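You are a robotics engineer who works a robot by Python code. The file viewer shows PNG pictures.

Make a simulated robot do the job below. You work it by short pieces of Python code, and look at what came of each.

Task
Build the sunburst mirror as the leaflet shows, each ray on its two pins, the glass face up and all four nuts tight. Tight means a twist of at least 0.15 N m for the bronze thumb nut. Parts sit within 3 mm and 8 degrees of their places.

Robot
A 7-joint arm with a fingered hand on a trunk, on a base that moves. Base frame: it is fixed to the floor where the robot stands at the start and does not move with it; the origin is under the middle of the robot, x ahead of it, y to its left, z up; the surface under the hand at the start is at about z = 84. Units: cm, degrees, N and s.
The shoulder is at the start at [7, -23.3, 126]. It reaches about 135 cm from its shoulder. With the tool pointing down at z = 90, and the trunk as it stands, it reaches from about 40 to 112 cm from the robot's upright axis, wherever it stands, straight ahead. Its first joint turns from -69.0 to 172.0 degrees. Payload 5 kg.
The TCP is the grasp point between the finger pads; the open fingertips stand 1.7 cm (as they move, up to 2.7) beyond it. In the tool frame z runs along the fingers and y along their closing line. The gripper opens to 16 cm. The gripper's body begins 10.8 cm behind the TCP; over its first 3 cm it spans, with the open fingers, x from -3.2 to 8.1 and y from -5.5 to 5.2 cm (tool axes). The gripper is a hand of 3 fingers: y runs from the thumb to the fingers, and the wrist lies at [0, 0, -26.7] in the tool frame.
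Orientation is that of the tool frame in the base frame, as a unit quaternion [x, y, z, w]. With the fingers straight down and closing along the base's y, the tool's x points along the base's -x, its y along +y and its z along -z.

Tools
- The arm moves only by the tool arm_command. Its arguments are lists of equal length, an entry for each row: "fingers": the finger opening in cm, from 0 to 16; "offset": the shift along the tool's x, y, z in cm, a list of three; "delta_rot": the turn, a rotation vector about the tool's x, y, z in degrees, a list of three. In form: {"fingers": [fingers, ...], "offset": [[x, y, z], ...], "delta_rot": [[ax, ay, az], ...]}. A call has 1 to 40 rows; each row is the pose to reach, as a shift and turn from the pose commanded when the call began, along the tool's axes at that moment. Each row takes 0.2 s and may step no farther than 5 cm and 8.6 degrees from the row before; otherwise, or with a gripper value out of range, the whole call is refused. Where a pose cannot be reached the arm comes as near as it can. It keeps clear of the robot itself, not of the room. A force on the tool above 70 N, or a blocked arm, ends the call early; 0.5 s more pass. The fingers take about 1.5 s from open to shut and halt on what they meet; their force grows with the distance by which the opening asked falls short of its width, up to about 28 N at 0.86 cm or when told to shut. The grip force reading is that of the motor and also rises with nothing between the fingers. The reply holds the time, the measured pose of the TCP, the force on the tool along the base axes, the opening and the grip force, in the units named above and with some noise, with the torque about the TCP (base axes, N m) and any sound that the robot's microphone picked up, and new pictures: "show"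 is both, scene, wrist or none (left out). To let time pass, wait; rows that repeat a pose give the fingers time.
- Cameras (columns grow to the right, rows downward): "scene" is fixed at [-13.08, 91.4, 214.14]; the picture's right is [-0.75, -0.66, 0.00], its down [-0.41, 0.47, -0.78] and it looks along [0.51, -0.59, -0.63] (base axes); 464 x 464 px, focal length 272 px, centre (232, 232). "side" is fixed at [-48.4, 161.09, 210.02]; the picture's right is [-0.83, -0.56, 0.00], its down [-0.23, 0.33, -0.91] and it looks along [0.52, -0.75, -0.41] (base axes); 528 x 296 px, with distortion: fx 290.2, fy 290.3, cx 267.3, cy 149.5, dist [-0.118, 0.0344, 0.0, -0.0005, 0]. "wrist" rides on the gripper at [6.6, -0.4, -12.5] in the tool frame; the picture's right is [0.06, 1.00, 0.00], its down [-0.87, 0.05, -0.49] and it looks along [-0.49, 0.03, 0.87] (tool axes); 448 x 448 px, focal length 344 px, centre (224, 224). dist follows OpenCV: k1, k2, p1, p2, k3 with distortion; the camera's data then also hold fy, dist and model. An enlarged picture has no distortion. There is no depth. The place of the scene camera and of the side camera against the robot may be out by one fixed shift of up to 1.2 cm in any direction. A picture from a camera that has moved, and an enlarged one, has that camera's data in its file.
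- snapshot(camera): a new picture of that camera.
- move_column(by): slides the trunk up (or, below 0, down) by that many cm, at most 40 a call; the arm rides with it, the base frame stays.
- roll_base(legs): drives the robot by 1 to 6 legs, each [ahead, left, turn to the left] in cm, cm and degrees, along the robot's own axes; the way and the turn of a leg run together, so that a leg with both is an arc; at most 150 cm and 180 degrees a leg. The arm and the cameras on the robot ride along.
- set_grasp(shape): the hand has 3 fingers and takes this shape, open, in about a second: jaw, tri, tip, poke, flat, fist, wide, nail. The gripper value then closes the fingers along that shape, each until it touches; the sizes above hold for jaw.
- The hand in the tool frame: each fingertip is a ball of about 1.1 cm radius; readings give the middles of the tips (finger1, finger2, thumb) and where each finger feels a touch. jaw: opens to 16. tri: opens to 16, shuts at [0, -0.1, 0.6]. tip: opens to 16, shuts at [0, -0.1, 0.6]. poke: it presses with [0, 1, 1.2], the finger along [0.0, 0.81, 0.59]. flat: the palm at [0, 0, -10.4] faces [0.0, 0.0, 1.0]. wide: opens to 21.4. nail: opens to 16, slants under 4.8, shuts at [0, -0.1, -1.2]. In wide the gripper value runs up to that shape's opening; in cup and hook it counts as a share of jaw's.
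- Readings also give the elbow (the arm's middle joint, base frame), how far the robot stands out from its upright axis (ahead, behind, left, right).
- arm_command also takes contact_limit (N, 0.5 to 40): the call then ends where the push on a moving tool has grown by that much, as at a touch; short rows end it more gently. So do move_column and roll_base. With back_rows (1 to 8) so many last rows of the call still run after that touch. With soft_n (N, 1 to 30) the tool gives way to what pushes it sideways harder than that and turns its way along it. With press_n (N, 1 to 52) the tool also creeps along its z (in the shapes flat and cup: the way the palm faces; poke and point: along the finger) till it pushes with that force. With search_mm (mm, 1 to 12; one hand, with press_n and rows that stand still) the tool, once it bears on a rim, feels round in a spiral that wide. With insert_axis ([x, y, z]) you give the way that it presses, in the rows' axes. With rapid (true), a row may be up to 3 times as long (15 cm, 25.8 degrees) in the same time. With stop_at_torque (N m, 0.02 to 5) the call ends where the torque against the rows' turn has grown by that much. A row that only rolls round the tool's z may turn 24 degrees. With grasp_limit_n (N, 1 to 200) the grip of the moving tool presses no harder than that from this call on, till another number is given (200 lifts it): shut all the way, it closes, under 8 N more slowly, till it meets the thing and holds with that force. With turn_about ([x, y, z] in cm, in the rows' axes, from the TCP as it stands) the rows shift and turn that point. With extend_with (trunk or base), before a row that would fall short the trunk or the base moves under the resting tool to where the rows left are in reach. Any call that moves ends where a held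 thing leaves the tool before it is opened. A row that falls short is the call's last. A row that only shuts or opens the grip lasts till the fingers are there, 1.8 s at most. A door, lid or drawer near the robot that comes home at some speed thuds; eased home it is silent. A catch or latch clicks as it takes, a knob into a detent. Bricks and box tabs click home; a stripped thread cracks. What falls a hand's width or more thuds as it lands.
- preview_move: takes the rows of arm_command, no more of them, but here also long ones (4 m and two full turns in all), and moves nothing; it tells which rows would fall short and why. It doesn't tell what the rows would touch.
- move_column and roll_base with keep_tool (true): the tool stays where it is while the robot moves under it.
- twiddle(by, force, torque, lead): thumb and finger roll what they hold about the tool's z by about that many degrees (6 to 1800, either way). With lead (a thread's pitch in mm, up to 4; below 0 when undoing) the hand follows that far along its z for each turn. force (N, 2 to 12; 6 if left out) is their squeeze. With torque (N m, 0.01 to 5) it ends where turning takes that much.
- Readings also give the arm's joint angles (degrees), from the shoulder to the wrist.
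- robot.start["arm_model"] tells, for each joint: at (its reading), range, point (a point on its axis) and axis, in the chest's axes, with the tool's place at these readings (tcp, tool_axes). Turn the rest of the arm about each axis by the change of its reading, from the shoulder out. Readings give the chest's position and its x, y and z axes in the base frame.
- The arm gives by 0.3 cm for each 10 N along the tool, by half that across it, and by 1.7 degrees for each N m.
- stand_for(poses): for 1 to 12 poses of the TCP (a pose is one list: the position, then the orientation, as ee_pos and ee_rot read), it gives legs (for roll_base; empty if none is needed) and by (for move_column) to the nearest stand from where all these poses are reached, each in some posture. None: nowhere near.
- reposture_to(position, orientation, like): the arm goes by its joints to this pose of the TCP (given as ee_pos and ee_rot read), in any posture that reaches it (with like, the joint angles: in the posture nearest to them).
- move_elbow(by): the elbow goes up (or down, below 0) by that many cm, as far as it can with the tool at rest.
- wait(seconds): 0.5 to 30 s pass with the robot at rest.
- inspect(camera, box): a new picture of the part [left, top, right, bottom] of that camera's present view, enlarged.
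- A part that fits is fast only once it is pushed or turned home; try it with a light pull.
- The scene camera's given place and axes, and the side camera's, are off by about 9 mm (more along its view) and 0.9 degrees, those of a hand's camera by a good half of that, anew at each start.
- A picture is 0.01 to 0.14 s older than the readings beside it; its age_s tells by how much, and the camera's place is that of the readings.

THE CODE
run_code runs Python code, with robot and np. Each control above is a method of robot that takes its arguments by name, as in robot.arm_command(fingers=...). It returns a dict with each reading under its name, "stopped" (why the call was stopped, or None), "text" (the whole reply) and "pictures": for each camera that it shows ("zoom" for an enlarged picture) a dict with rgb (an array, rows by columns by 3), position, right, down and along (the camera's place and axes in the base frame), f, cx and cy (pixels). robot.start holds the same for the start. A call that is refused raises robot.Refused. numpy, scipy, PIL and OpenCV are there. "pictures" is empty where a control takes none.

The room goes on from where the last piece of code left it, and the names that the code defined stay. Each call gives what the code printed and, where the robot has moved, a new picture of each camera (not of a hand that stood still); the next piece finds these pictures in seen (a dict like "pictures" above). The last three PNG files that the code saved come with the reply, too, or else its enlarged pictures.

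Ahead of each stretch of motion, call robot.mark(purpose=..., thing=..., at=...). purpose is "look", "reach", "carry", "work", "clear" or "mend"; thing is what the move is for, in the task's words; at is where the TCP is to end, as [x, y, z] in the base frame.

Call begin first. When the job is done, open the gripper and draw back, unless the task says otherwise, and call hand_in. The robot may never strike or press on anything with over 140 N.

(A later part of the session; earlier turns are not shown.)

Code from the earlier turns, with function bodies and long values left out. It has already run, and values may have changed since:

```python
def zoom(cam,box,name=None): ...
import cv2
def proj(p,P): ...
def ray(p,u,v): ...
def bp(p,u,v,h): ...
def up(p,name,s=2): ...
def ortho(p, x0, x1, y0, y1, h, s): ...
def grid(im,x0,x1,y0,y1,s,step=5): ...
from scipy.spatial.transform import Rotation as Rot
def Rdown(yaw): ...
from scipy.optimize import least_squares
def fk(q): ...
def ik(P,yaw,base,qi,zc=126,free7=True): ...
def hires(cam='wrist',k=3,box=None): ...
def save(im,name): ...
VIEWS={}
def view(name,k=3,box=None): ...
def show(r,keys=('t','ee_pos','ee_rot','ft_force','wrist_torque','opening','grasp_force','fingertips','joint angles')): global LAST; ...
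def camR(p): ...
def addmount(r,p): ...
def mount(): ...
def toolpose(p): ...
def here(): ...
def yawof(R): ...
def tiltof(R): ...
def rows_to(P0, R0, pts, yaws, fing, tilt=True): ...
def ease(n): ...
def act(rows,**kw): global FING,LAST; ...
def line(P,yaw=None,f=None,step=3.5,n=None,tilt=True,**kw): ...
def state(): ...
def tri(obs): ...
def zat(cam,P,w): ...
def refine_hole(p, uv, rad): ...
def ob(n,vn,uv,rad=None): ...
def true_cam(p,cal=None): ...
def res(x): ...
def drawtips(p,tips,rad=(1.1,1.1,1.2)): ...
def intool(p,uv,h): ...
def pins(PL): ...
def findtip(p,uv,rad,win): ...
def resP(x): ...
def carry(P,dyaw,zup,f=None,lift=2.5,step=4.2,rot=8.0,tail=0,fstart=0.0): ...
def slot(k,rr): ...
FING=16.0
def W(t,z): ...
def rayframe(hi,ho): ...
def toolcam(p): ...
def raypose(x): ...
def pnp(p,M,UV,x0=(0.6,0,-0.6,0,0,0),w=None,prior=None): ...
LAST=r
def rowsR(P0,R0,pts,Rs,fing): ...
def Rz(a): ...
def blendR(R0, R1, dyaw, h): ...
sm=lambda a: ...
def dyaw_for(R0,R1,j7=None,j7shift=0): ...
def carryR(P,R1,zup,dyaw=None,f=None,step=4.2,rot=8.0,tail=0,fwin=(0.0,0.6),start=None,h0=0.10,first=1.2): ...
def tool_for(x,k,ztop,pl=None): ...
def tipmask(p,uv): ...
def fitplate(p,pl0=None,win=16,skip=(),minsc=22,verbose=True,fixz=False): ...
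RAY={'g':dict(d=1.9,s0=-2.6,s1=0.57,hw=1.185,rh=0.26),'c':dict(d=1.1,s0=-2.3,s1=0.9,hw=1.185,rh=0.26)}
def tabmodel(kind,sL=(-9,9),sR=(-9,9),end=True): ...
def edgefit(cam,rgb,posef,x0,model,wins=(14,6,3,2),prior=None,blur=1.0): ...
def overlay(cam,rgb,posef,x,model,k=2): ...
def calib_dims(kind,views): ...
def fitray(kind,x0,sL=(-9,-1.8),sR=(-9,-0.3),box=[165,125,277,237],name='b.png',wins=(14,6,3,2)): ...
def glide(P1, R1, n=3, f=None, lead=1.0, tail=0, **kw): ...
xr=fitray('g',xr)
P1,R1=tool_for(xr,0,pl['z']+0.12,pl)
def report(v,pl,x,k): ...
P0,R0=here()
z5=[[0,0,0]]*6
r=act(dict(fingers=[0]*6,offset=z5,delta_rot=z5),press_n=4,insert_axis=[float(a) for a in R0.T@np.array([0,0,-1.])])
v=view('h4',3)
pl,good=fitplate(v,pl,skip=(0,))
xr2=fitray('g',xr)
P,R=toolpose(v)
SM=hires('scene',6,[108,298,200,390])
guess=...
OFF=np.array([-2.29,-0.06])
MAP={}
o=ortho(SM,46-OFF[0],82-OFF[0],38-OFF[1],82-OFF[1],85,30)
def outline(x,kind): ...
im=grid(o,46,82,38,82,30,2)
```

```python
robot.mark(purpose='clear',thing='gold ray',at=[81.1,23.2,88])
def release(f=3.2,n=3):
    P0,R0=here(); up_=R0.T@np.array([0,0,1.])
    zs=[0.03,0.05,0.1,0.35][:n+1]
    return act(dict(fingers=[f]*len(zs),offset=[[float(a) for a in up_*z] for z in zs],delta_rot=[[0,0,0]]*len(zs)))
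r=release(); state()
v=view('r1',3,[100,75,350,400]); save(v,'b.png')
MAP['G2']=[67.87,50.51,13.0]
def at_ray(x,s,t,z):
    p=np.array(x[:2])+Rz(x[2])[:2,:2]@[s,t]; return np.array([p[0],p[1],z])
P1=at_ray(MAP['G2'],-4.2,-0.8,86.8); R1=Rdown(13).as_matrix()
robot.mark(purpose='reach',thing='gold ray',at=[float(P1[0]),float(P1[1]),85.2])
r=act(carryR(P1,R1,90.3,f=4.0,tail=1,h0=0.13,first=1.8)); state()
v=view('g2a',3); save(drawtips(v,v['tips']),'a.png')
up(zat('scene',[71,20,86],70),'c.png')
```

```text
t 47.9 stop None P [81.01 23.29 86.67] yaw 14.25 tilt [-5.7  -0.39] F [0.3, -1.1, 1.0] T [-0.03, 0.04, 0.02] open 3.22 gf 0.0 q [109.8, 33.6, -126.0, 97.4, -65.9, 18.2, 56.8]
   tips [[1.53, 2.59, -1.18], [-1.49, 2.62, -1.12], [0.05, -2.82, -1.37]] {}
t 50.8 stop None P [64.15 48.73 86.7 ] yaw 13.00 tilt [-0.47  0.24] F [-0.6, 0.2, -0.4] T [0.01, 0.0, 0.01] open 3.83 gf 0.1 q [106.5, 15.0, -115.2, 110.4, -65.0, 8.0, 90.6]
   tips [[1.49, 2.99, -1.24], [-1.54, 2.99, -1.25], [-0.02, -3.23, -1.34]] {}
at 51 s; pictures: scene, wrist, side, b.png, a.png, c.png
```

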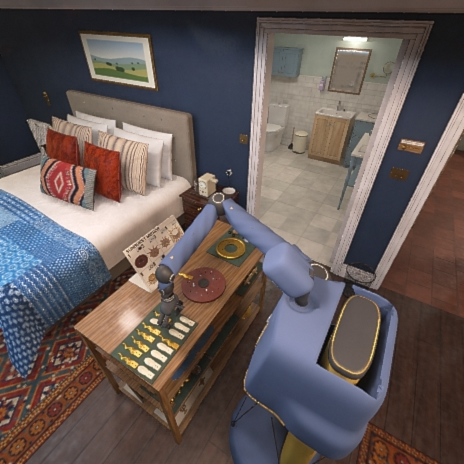

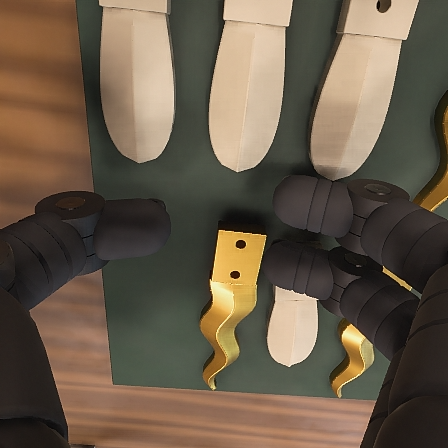

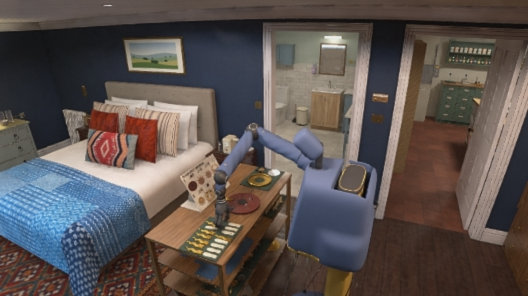

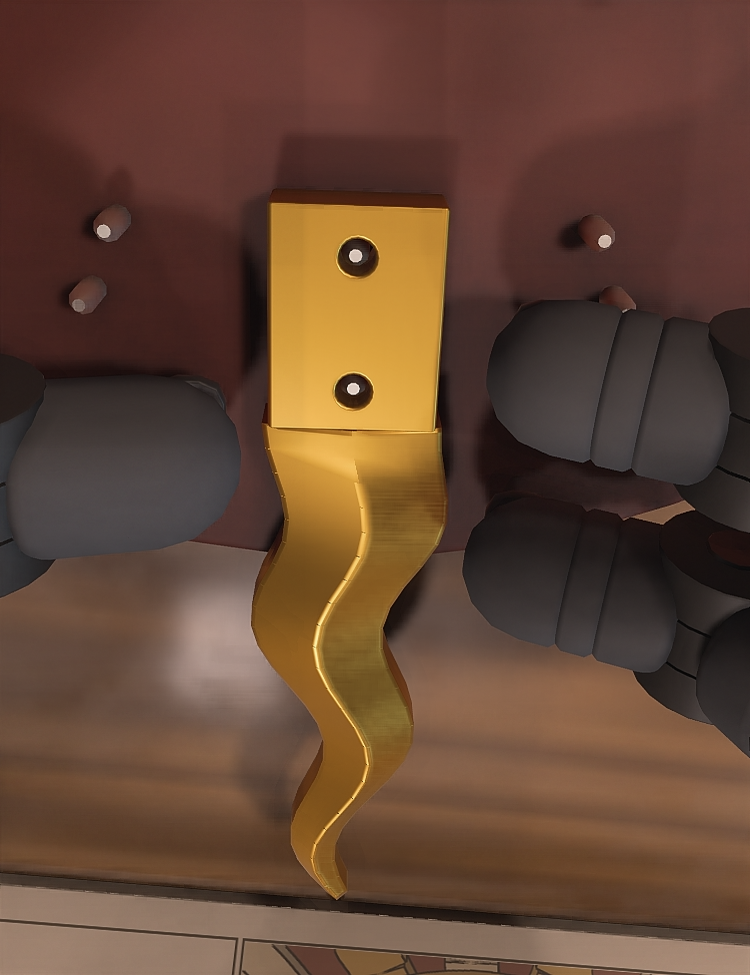

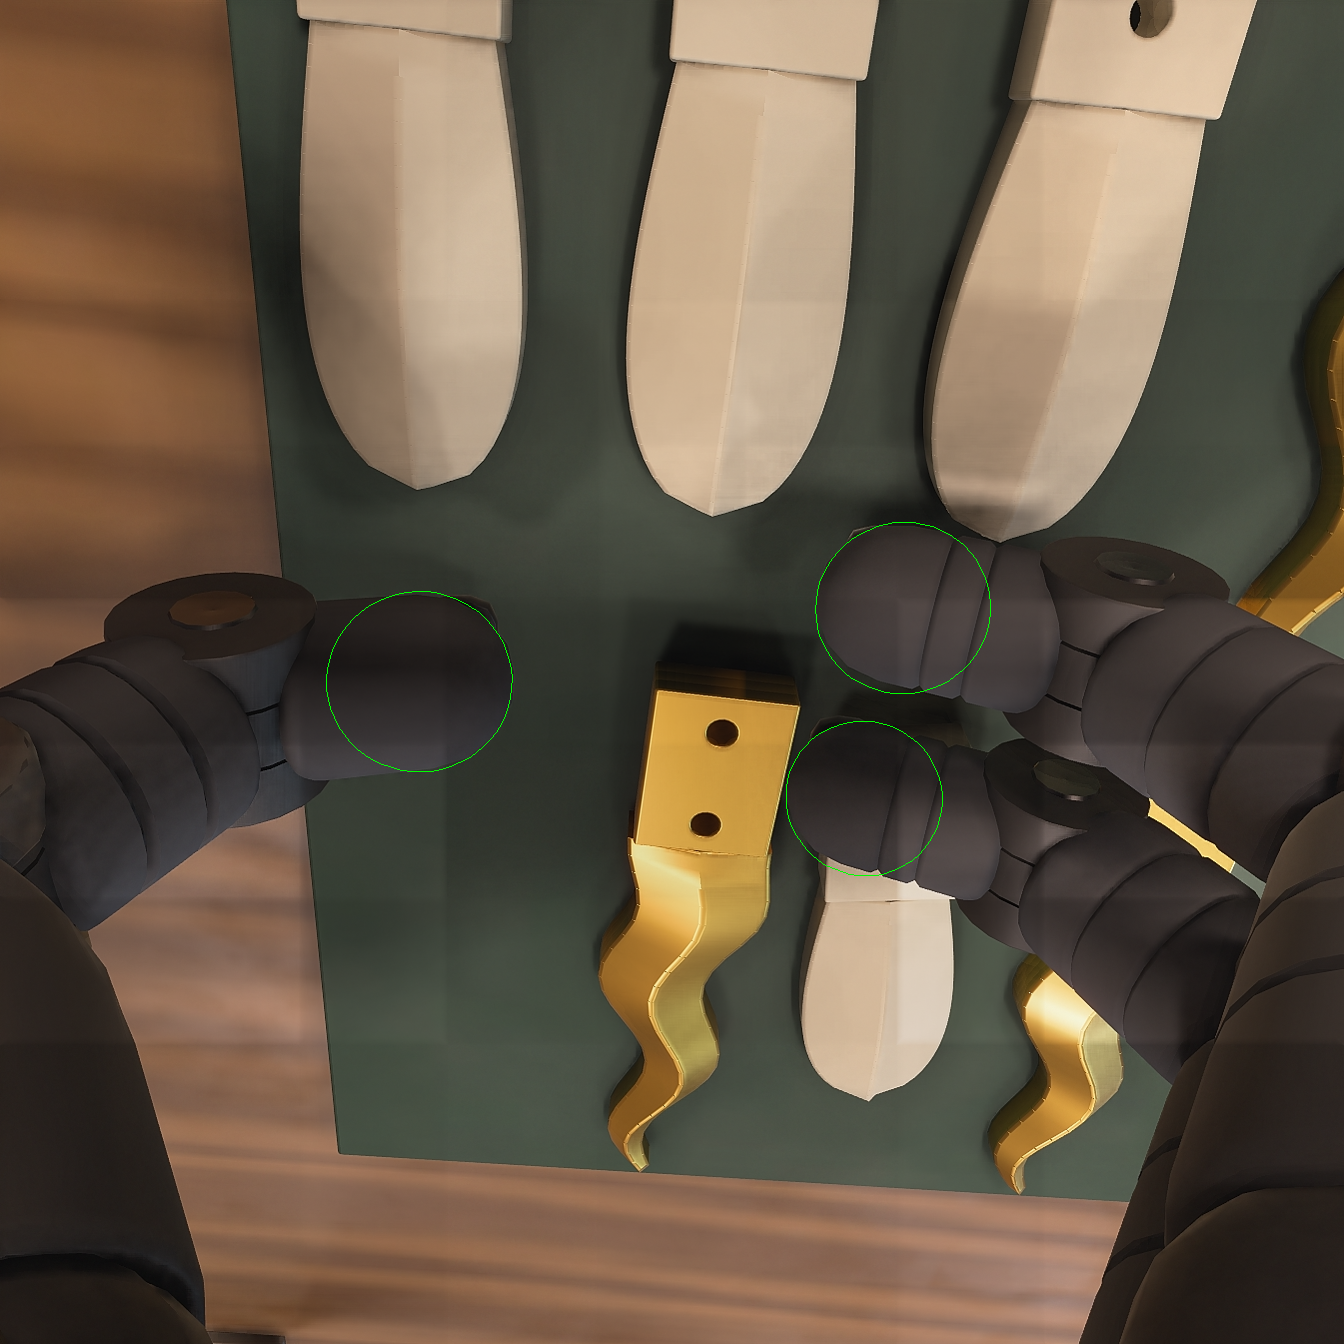

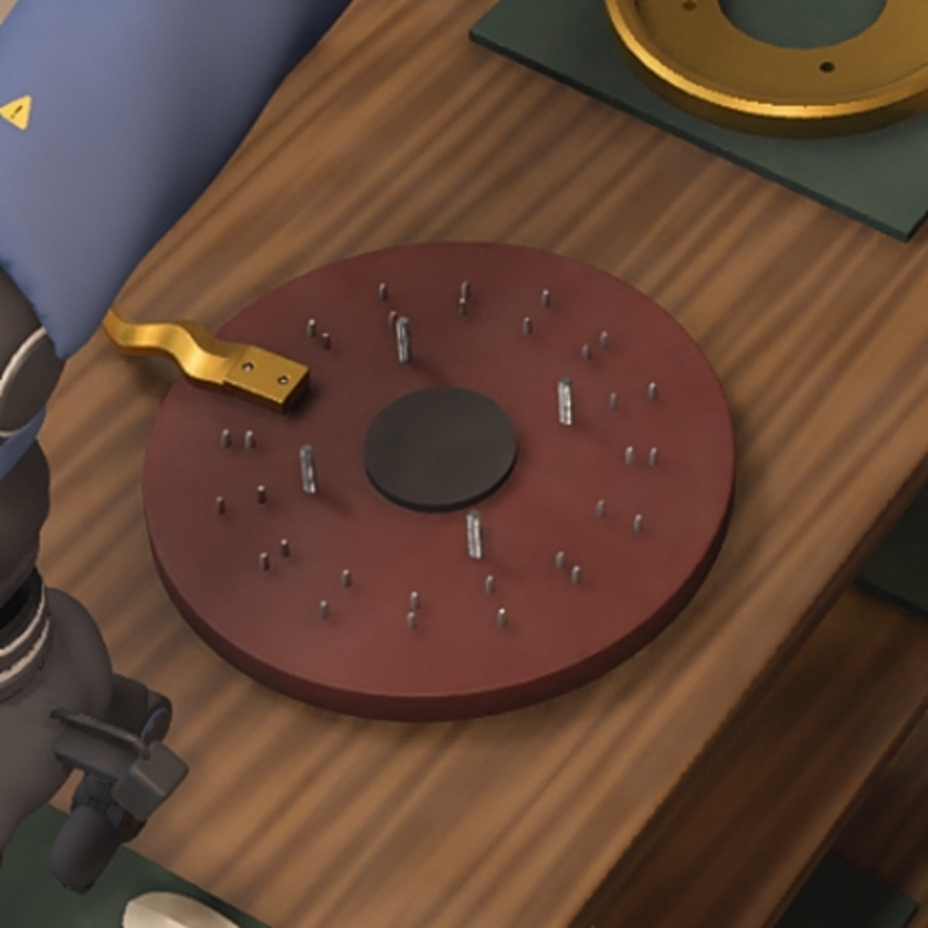

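```python
g=VIEWS['g2a']
def fitmat(p,name,x0=None,zt=85.72,wins=(16,8,3,2),show=None,vis=None):
    kind=name[0].lower(); c=true_cam(p); mod=tabmodel(kind,end=(kind=='g'))
    if vis is not None:
        k=np.isin(mod[2],vis); mod=tuple(a[k] for a in mod)
    posef=lambda x:(np.array([x[0],x[1],zt]),Rz(x[2]))
    x,e,q=edgefit(c,p['rgb'],posef,MAP[name] if x0 is None else x0,mod,wins=wins)
    print(name,x.round(2),'moved',(x-MAP[name]).round(2),'med err %.2f'%np.nanmedian(np.abs(e)))
    if show is not None:
        t,R=posef(x)
        for a in proj(c,mod[0]@R.T+t): cv2.circle(show,(int(a[0]),int(a[1])),1,(0,255,255),-1)
    return list(x)
im=g['rgb'].copy(); MAP['G2']=fitmat(g,'G2',show=im)
for n,uv,h in [('C2tip',(418,489),85.45),('C3tip',(712,516),85.45),('C4tip',(1000,540),85.45),('G2 corner',(799,706),85.72),('C1tip',(869,1100),85.45)]: print(n,*intool(g,uv,h))
o=ortho(true_cam(g),52,76,40,58,85.5,55); save(grid(o,52,76,40,58,55,1),'a.png')
```

```text
G2 [67.76 50.59  9.83] moved [-0.11  0.08 -3.17] med err 0.46
C2tip [63.32  44.701 85.45 ] [ 1.704 -3.744  1.239]
C3tip [62.447 48.958 85.45 ] [1.597 0.6   1.263]
C4tip [61.531 53.227 85.45 ] [1.529 4.966 1.288]
G2 corner [65.025 51.279 85.72 ] [-1.435  2.284  0.982]
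C1tip [73.877 56.22  85.45 ] [-11.174   5.106   1.2  ]
at 51 s; pictures: a.png
```

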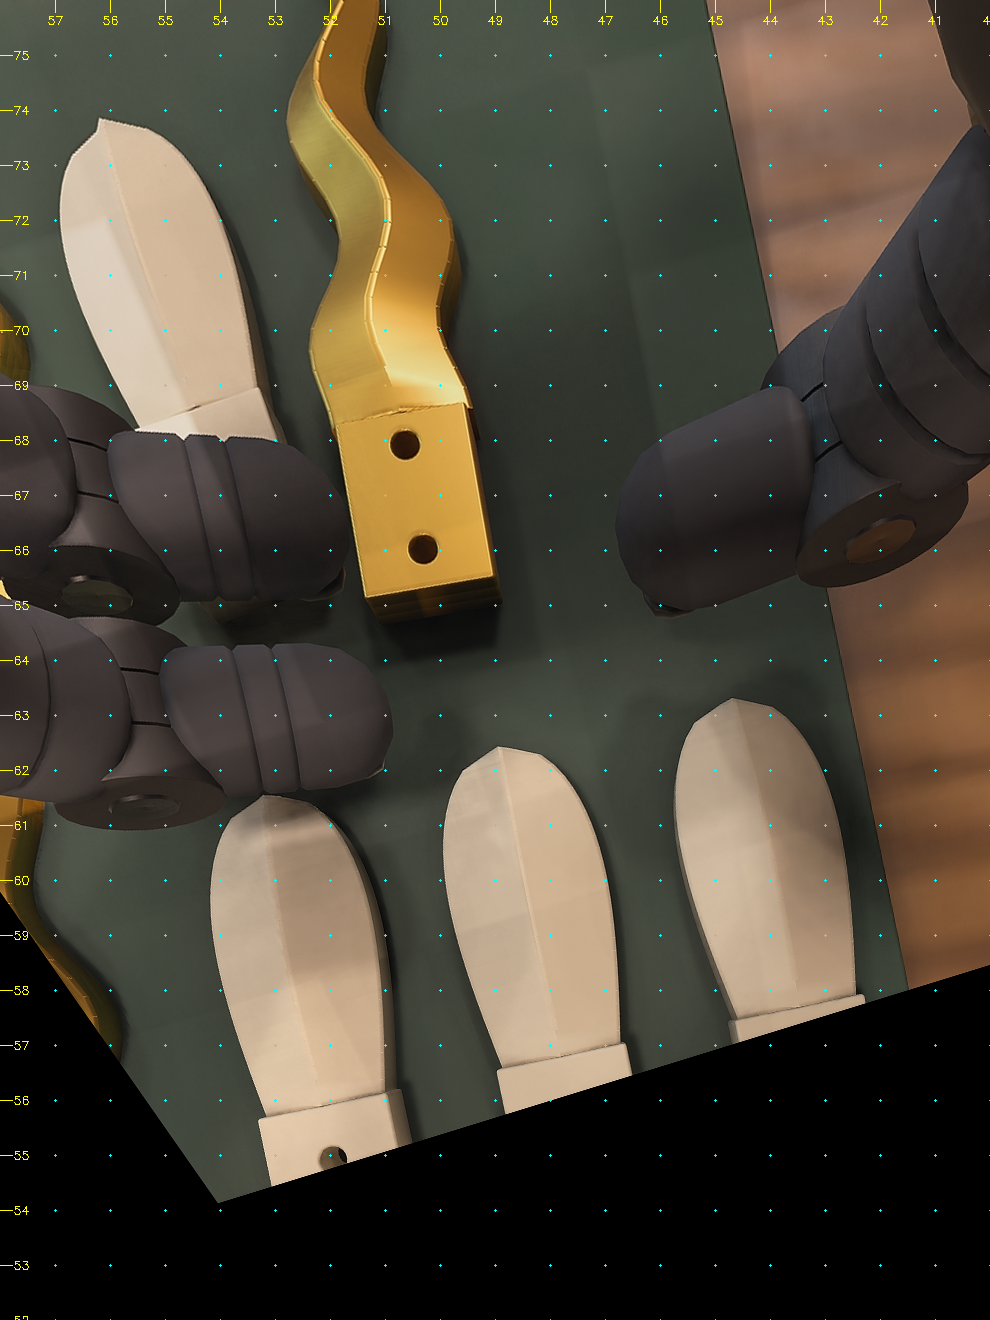

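```python
def Ry(a): return Rot.from_euler('y',a,degrees=True).as_matrix()
def Rx(a): return Rot.from_euler('x',a,degrees=True).as_matrix()
P0,R0=here(); Rl=Rdown(13).as_matrix()
Rp=Rl@Ry(11); print('finger1 rel finger2',(Rp@[3,0,0]).round(2))
f2=np.array([-1.52,2.99,-1.25])
def viaF2(x,y,z,R): 
    c=P0+Rl@np.array([x,y,0.]); c[2]=z; return c-R@f2
Rh=Rl@Ry(5.5)
pts=[viaF2(-1.45,3.15,87.45,Rh),viaF2(-1.38,3.28,86.9,Rp),viaF2(-1.38,3.28,86.45,Rp),viaF2(-1.38,2.9,86.38,Rp),viaF2(-1.38,2.3,86.36,Rp),viaF2(-1.38,1.7,86.36,Rp),viaF2(-1.38,1.15,86.36,Rp),viaF2(-1.38,1.15,86.4,Rp),viaF2(-1.38,1.3,87.0,Rp)]
Rs=[Rh]+[Rp]*8
# predicted place of the ray after the swing
piv=at_ray(MAP['G2'],3.9,0,0)[:2]; ang=16.0
pred=list(piv+Rz(ang)[:2,:2]@(np.array(MAP['G2'][:2])-piv))+[MAP['G2'][2]+ang]; print(pred)
Pg=at_ray(pred,-0.95,-0.4,86.5); Rg=Rdown(pred[2]).as_matrix()
h=np.array([0.2,0.55,0.85,1.0]); last=pts[-1]
pts+=[last+(Pg-last)*a+[0,0,b] for a,b in zip(h,(0.3,0.25,0.1,0))]+[Pg]; Rs+=blendR(Rp,Rg,pred[2]-13,h)+[Rg]
robot.mark(purpose='work',thing='gold ray',at=[float(a) for a in pts[6]])
r=act(rowsR(P0,R0,pts,Rs,[4.0]*9+[3.6]*5)); state()
v=view('g2b',3); im=drawtips(v,v['tips']); x=fitmat(v,'G2',pred,show=im,wins=(30,16,8,3,2)); save(im,'a.png')
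```

```text
finger1 rel finger2 [-2.87 -0.66  0.57]
[np.float64(68.09487766212716), np.float64(49.556102796126034), np.float64(25.829894707580934)]
t 54.0 stop None P [67.37 48.88 86.6 ] yaw 25.72 tilt [ 0.34 -0.31] F [0.1, -0.5, -0.3] T [-0.02, 0.0, -0.01] open 3.58 gf 0.0 q [107.1, 14.1, -117.1, 106.6, -64.2, 9.1, 74.9]
   tips [[1.47, 2.81, -1.25], [-1.55, 2.8, -1.22], [-0.05, -2.98, -1.3]] {}
G2 [68.21 49.26 21.41] moved [ 0.45 -1.33 11.58] med err 0.47
at 54 s; pictures: scene, wrist, side, a.png
```

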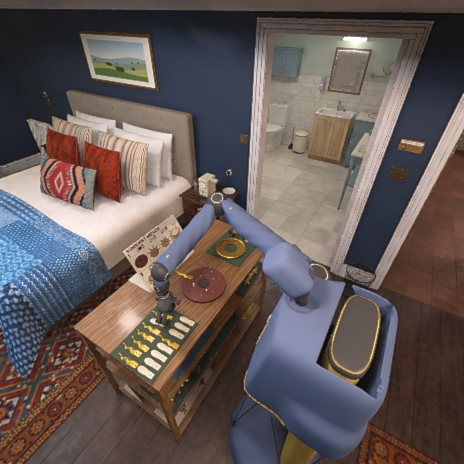

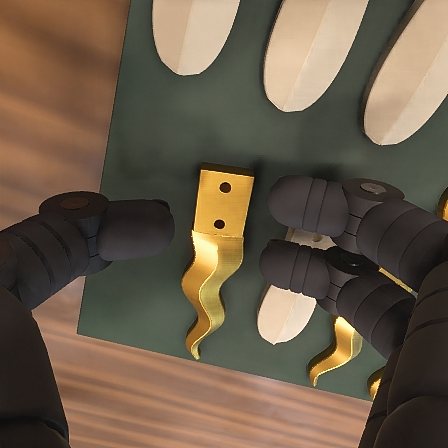

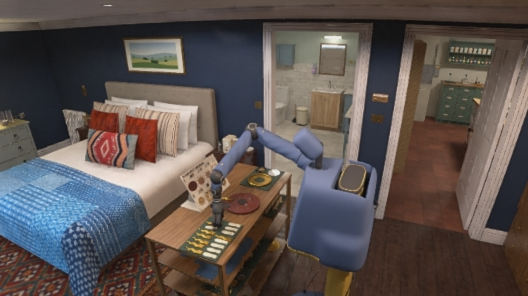

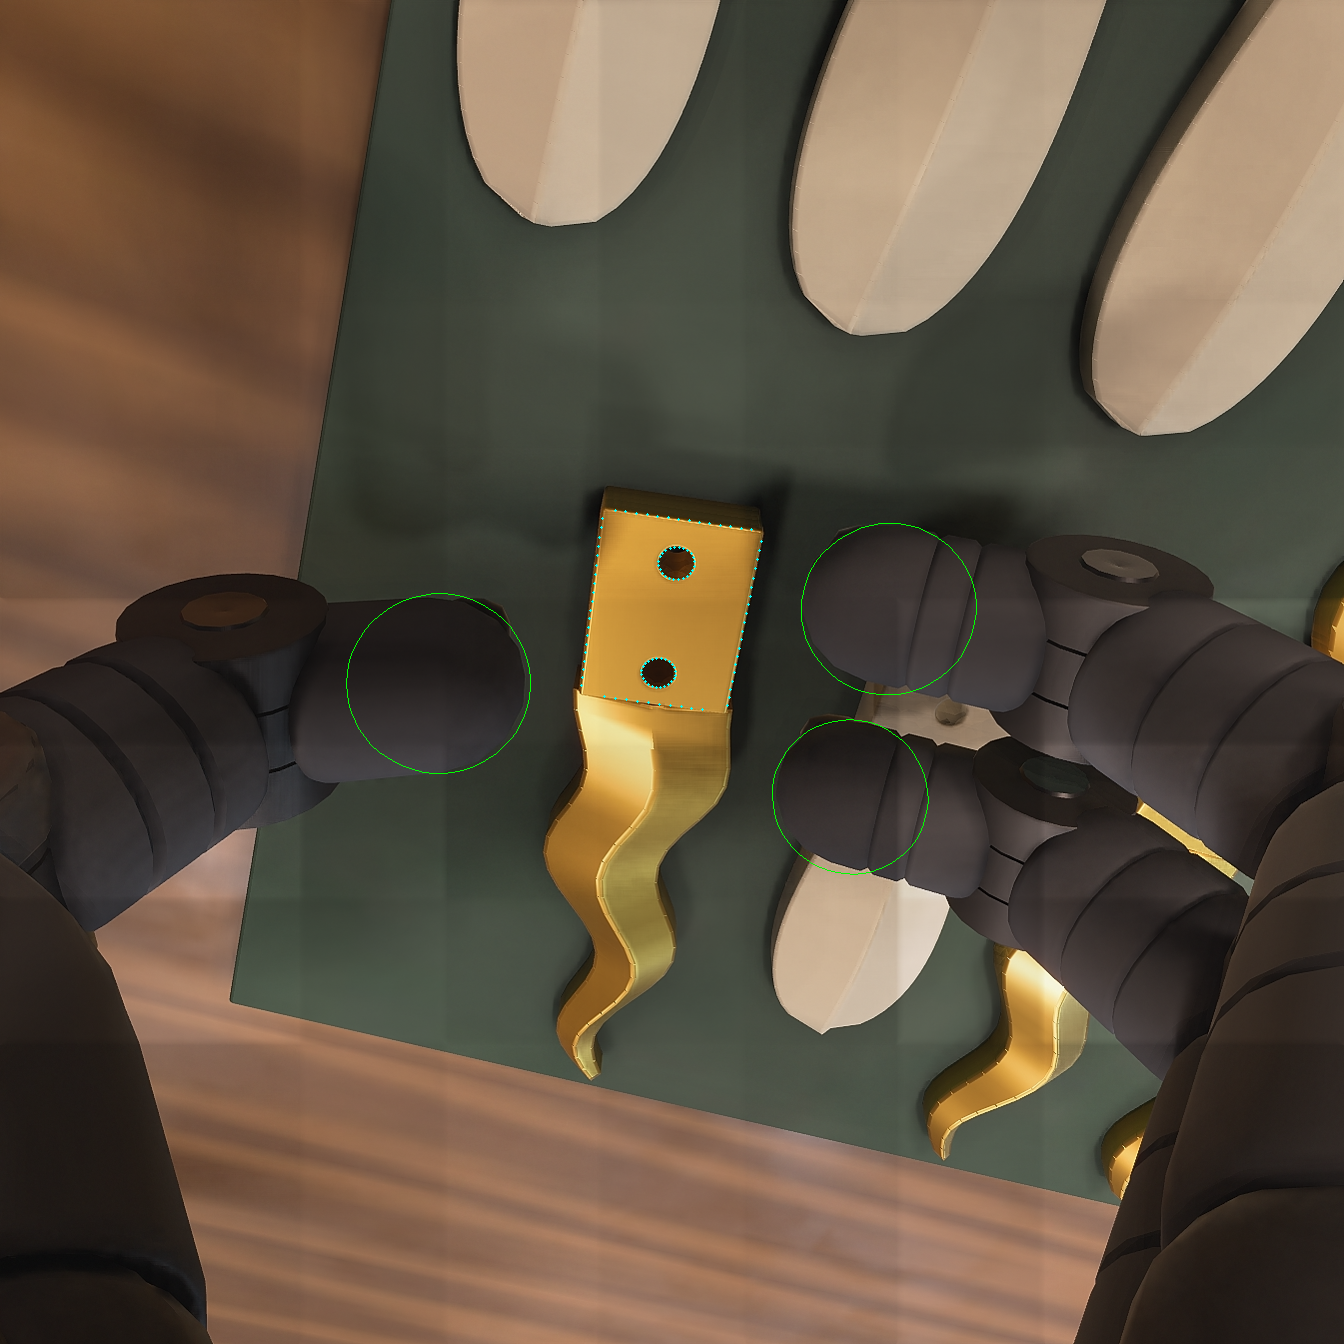

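```python
MAP['G2']=x
def grip(name,sc,tf=2.12,z1=85.22,z2=85.12,dt=0.0,lim=5,extra=0.0):
    x=MAP[name]; P0,R0=here(); yf=np.mean([LAST['fingertips'][0][1],LAST['fingertips'][1][1]]); R1=Rdown(x[2]).as_matrix()
    t=tf-yf; zs=[P0[2]+(z1-P0[2])*a for a in (0.3,0.65,0.9,1.0)]
    pts=[at_ray(x,sc,t,z) for z in zs]+[at_ray(x,sc,t+dt*a,z1+(z2-z1)*b) for a,b in ((0.35,0.1),(0.7,0.4),(1,0.8),(1,1),(1,1))]+[at_ray(x,sc,t+dt,z2)]
    Rs=blendR(R0,R1,(x[2]-yawof(R0)+180)%360-180,[0.8]+[1]*9)
    return act(rowsR(P0,R0,pts,Rs,[FING]*4+[FING-0.5,FING-1.0,FING-1.5,0,0,0]),grasp_limit_n=lim)
def lift(zs=(0.2,0.6,1.2)):
    P0,R0=here(); up_=R0.T@np.array([0,0,1.])
    return act(dict(fingers=[0]*len(zs),offset=[[float(a) for a in up_*z] for z in zs],delta_rot=[[0,0,0]]*len(zs)))
robot.mark(purpose='reach',thing='gold ray',at=[float(a) for a in at_ray(MAP['G2'],-1.0,-0.6,85.12)])
r=grip('G2',-1.0); state()
v=view('g2c',3,[75,75,375,400]); save(v,'b.png')
robot.mark(purpose='carry',thing='gold ray',at=[75.1,27.9,86.5])
r=lift(); state()
v=view('g2d',3,[75,75,375,400]); save(v,'a.png')
P,R=toolpose(v); up(zat('side',P+[0,0,0],30),'c.png')
```

```text
t 57.5 stop None P [67.49 48.19 85.1 ] yaw 21.25 tilt [ 0.01 -0.01] F [-0.8, 0.1, 2.1] T [0.01, 0.03, 0.0] open 1.87 gf 5.3 q [106.4, 14.8, -117.8, 106.6, -63.3, 8.5, 78.7]
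   tips [[1.5, 1.89, -1.22], [-1.51, 1.98, -1.16], [0.05, -2.18, -1.46]] {'mean force': [0.0, 0.12, 0.8], 'touch': [[1.55, 1.1, -0.63], [-2.0, 1.16, -0.25], [0.06, -1.17, -0.5]]}
t 58.4 stop None P [67.49 48.36 86.29] yaw 21.20 tilt [-0.01  0.02] F [-0.9, 0.0, -0.3] T [0.0, -0.01, 0.01] open 1.79 gf 5.1 q [107.1, 14.9, -117.2, 106.8, -63.9, 9.2, 78.9]
   tips [[1.53, 1.85, -1.26], [-1.52, 1.88, -1.09], [0.05, -2.18, -1.46]] {'touch': [[1.52, 1.08, -0.38], [-1.97, 1.19, -0.13], [-0.51, -1.3, -0.27]]}
at 58 s; pictures: scene, wrist, side, b.png, a.png, c.png
```

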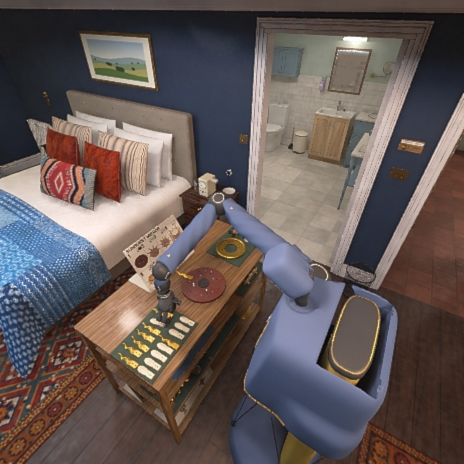

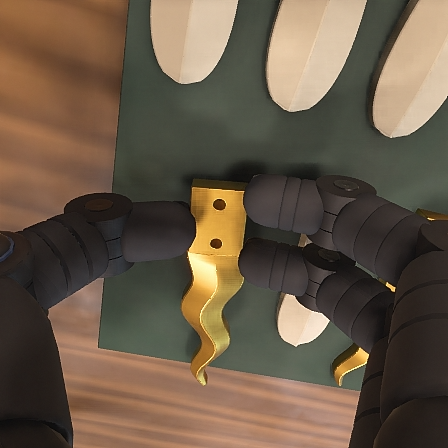

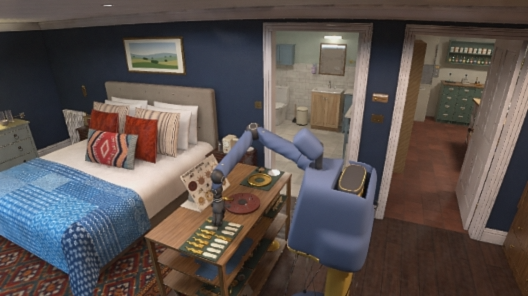

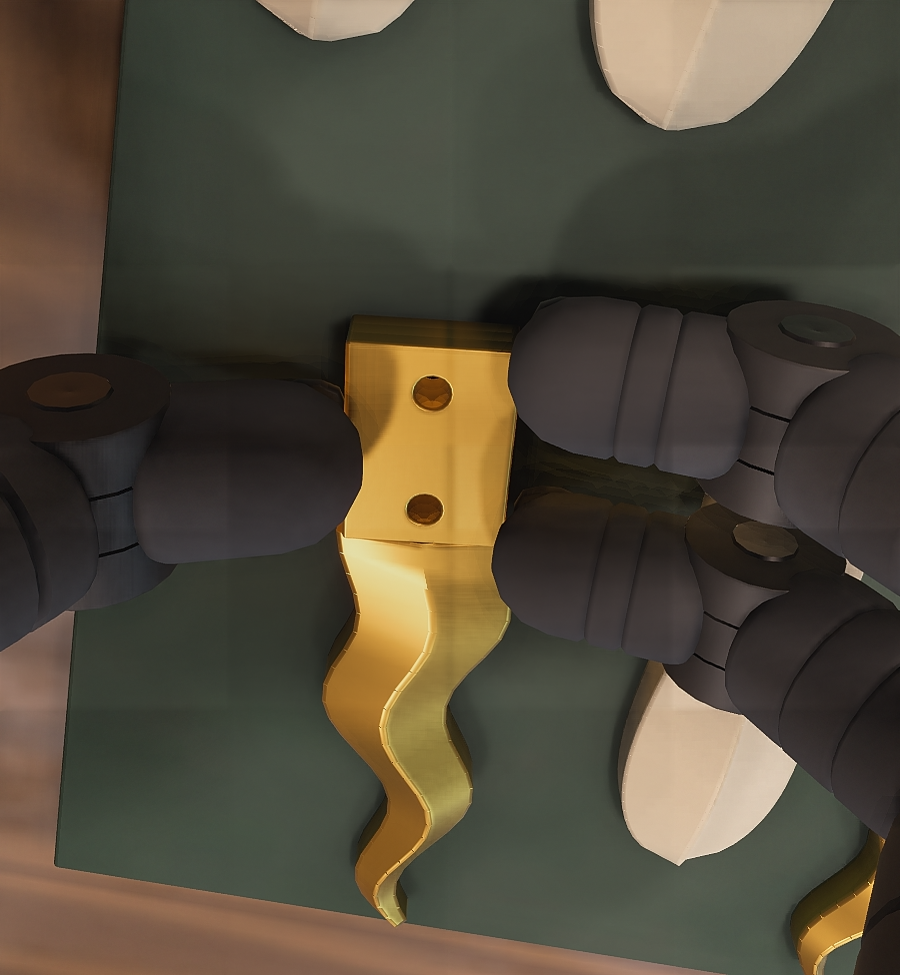

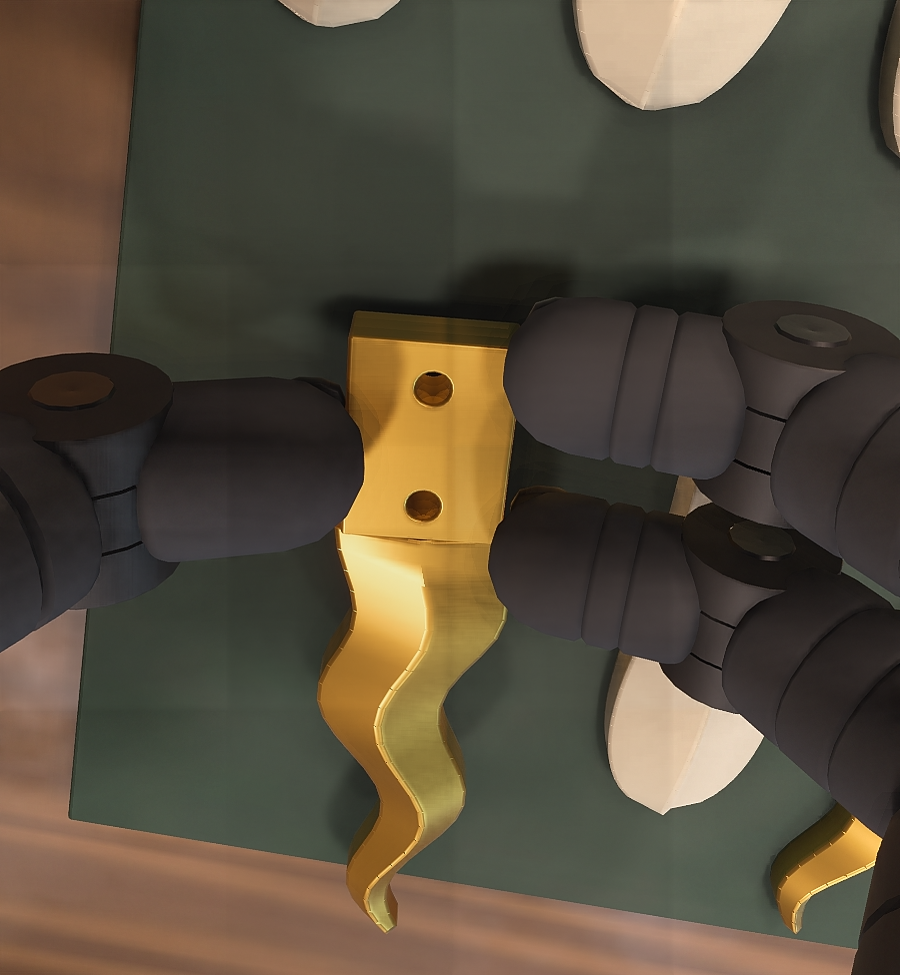

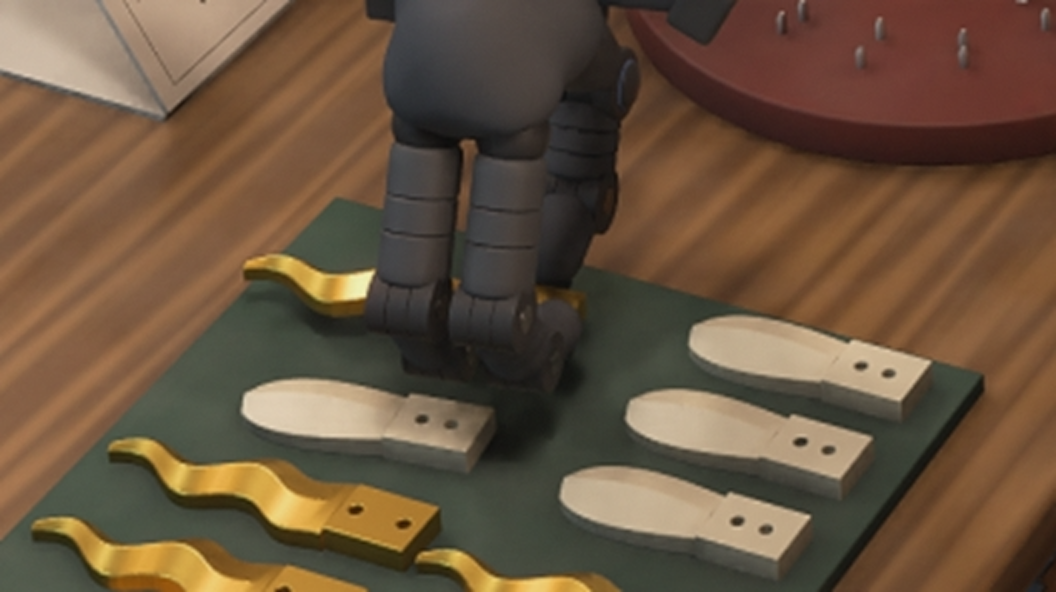

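```python
def chan(rgb,blur=1.0): return cv2.GaussianBlur(np.log(rgb.astype(np.float32)+20),(0,0),blur)
def edgefit2(cam,rgb,posef,x0,model,wins=(14,6,3,2),prior=None,blur=1.0,mask=None):
    P,N,T=model; g=chan(rgb,blur); x=np.array(x0,float); H,Wd=g.shape[:2]
    for w in wins:
        t,R=posef(x); a=proj(cam,P@R.T+t); b=proj(cam,(P+0.02*N)@R.T+t); n=b-a; n/=np.linalg.norm(n,axis=1)[:,None]
        rr=np.arange(-w-1,w+1.01,0.25)
        pr=cv2.remap(g,(a[:,:1]+n[:,:1]*rr-.5).astype(np.float32),(a[:,1:]+n[:,1:]*rr-.5).astype(np.float32),cv2.INTER_LINEAR,borderMode=cv2.BORDER_REPLICATE)
        D=(pr[:,8:]-pr[:,:-8]); d=np.where((T>=5)[:,None],np.linalg.norm(D,axis=2)/1.7,D.mean(2)); rc=rr[4:-4]
        d=d*(1-0.3*(rc/w)**2); j=d.argmax(1); st=d.max(1); q=a+n*rc[j][:,None]; ok=(st>0.04)&(a>2).all(1)&(a[:,0]<Wd-2)&(a[:,1]<H-2)
        if mask is not None: ok&=mask[np.clip(a[:,1].astype(int),0,H-1),np.clip(a[:,0].astype(int),0,Wd-1)]
        wt=np.where(T>=5,0.4,1.0)[ok]
        def f(x):
            t,R=posef(x); e=((proj(cam,P[ok]@R.T+t)-q[ok])*n[ok]).sum(1)*wt
            return e if prior is None else np.r_[e,prior(x)]
        s=least_squares(f,x,loss='soft_l1' if w>4 else 'cauchy',f_scale=max(0.7,w/6)); x=s.x
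    e=np.full(len(P),np.nan); e[ok]=s.fun[:ok.sum()]/wt
    return x,e,q
def fingermask(p,tips,grow=0.12):
    # True where no finger hides the picture
    tc=toolcam(p); m=np.zeros(p['rgb'].shape[:2],np.uint8)
    for t,rr,k in zip(tips,(1.1,1.1,1.2),([0,2.39,-0.96],[0,2.39,-0.96],[0,-2.3,-0.8])):
        k=np.array(k); t=np.array(t)
        cs=[(t+k*a,rr+0.25*a) for a in np.linspace(0,1,8)]+[(t+k+np.array([0,np.sign(k[1])*1.6,-2.6])*a,1.45) for a in np.linspace(0,1.5,8)]+[(t+[0,-np.sign(k[1])*0.35,0.6],0.7)]
        for c,r_ in cs:
            d=(c-tc['position']); uv=proj(tc,c); cv2.circle(m,(int(uv[0]),int(uv[1])),int((r_+grow)*tc['f']/(d@tc['along'])*1.03),1,-1)
    return m==0
def contour_model(p,xw,seg,smin,h,step=0.25):
    c=true_cam(p); cs,_=cv2.findContours(seg.astype(np.uint8),cv2.RETR_EXTERNAL,cv2.CHAIN_APPROX_NONE)
    ctr=proj(c,at_ray(xw,4,0,85.5)); C=[k for k in cs if cv2.pointPolygonTest(k,(float(ctr[0]),float(ctr[1])),False)>0][0][:,0,:].astype(float)+.5
    from scipy.ndimage import gaussian_filter1d as gf
    C=gf(C,2,axis=0,mode='wrap'); S=np.array([(bp(c,*a,85.72+h)-[xw[0],xw[1],85.72])@Rz(xw[2]) for a in C])
    Tn=np.roll(S,-4,0)-np.roll(S,4,0); Nn=np.c_[-Tn[:,1],Tn[:,0],0*Tn[:,0]]; Nn/=np.linalg.norm(Nn,axis=1)[:,None]
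    L=np.cumsum(np.linalg.norm(np.roll(S,-1,0)-S,axis=1)); idx=np.searchsorted(L,np.arange(0,L[-1],step)); idx=idx[S[idx,0]>smin]
    return S[idx],Nn[idx],np.full(len(idx),5)
gc=VIEWS['g2c']; P,R=toolpose(gc); c=true_cam(gc)
hi=bp(c,*refine_hole(gc,(433,393),18)[0],85.72); ho=bp(c,*refine_hole(gc,(425,510),17)[0],85.72); print(np.linalg.norm(hi-ho))
mod=tabmodel('g'); xw,e,q=edgefit2(c,gc['rgb'],lambda x:(np.array([x[0],x[1],85.72]),Rz(x[2])),[ho[0],ho[1],np.degrees(np.arctan2(*(ho-hi)[1::-1]))],mod,wins=(4,2),mask=fingermask(gc,gc['tips'])); print(xw,np.nanstd(e),R.T@(np.r_[xw[:2],85.72]-P))
f=cv2.GaussianBlur(gc['rgb'].astype(np.float32),(0,0),0.8); seg=(f[...,0]-f[...,2]>0.28*f[...,0]+8)&(f[...,0]>f[...,1]*0.97)
seg[862:,:]&=False
gb=VIEWS['g2b']; f=cv2.GaussianBlur(gb['rgb'].astype(np.float32),(0,0),0.8); seg=(f[...,0]-f[...,2]>0.28*f[...,0]+8)&(f[...,0]>f[...,1]*0.97)
g_=VIEWS['g2a']; f=cv2.GaussianBlur(g_['rgb'].astype(np.float32),(0,0),0.8); sega=(f[...,0]-f[...,2]>0.28*f[...,0]+8)&(f[...,0]>f[...,1]*0.97)
v6_=VIEWS['v8']; f=cv2.GaussianBlur(v6_['rgb'].astype(np.float32),(0,0),0.8); seg8=(f[...,0]-f[...,2]>0.28*f[...,0]+8)&(f[...,0]>f[...,1]*0.97); seg8[858:]=False
c8=true_cam(v6_); x8,e,q=edgefit2(c8,v6_['rgb'],lambda x:(np.array([x[0],x[1],85.72]),Rz(x[2])),[68.836,45.408,12],mod,wins=(16,6,3,2),mask=fingermask(v6_,v6_['tips'])); print(x8,np.nanstd(e))
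BL={'g':contour_model(v6_,x8,seg8,2.2,-0.3)}; print(len(BL['g'][0]),BL['g'][0][::4,:2].round(2).tolist())
def fullmodel(kind): return tuple(np.concatenate([a,b]) for a,b in zip(tabmodel(kind,end=(kind=='g')),BL[kind]))
def fitray(p,kind,x0,name='b.png',wins=(20,10,5,3,2),zp=-0.52):
    tc=toolcam(p); mod=fullmodel(kind); mk=fingermask(p,p['tips'])
    x,e,q=edgefit2(tc,p['rgb'],raypose,x0,mod,prior=lambda x:[x[5]/1.0,(x[2]-zp)/0.07],wins=wins,mask=mk)
    print('ray',x.round(3),'med err tab %.2f blade %.2f'%(np.nanmedian(np.abs(e[mod[2]<5])),np.nanmedian(np.abs(e[mod[2]==5]))),'n',np.isfinite(e).sum())
    if name:
        im=overlay(tc,p['rgb'],raypose,x,tuple(a[np.isfinite(e)] for a in mod),k=1); t,R=raypose(x); u=proj(tc,t).astype(int)
        save(im[max(0,u[1]-350):u[1]+500,max(0,u[0]-300):u[0]+300],name)
    return x
fitray(gc,'g',[-1.0,-0.15,-0.55,0,0,0],'a.png'); xr=fitray(VIEWS['g2d'],'g',[-1.0,-0.15,-0.55,0,0,0],'b.png'); fitray(VIEWS['h1'],'g',[0.7,-0.2,-0.5,3,-4,0],'c.png')
```

```text
1.8993792763936397
[68.563 48.496 21.624] 0.47940054418178674 [-1.116 -0.106 -0.616]
[68.82  45.473 12.325] 0.46739923583195925
70 [[2.37, -1.04], [3.27, -1.4], [4.27, -1.52], [5.16, -1.08], [5.98, -0.52], [6.93, -0.42], [7.85, -0.82], [8.84, -0.86], [9.69, -0.4], [9.75, 0.14], [8.79, -0.05], [7.89, 0.36], [7.09, 0.94], [6.13, 1.18], [5.15, 0.96], [4.22, 0.6], [3.31, 0.95], [2.44, 1.44]]
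ray [-1.088 -0.105 -0.656  0.538  0.584  0.211] med err tab 0.25 blade 0.70 n 148
ray [-1.122 -0.122 -0.51  -0.432 -0.935  0.251] med err tab 0.23 blade 0.56 n 149
ray [ 0.682 -0.166 -0.417  2.95  -4.444 -0.456] med err tab 0.26 blade 0.50 n 157
at 58 s; pictures: a.png, b.png, c.png
```

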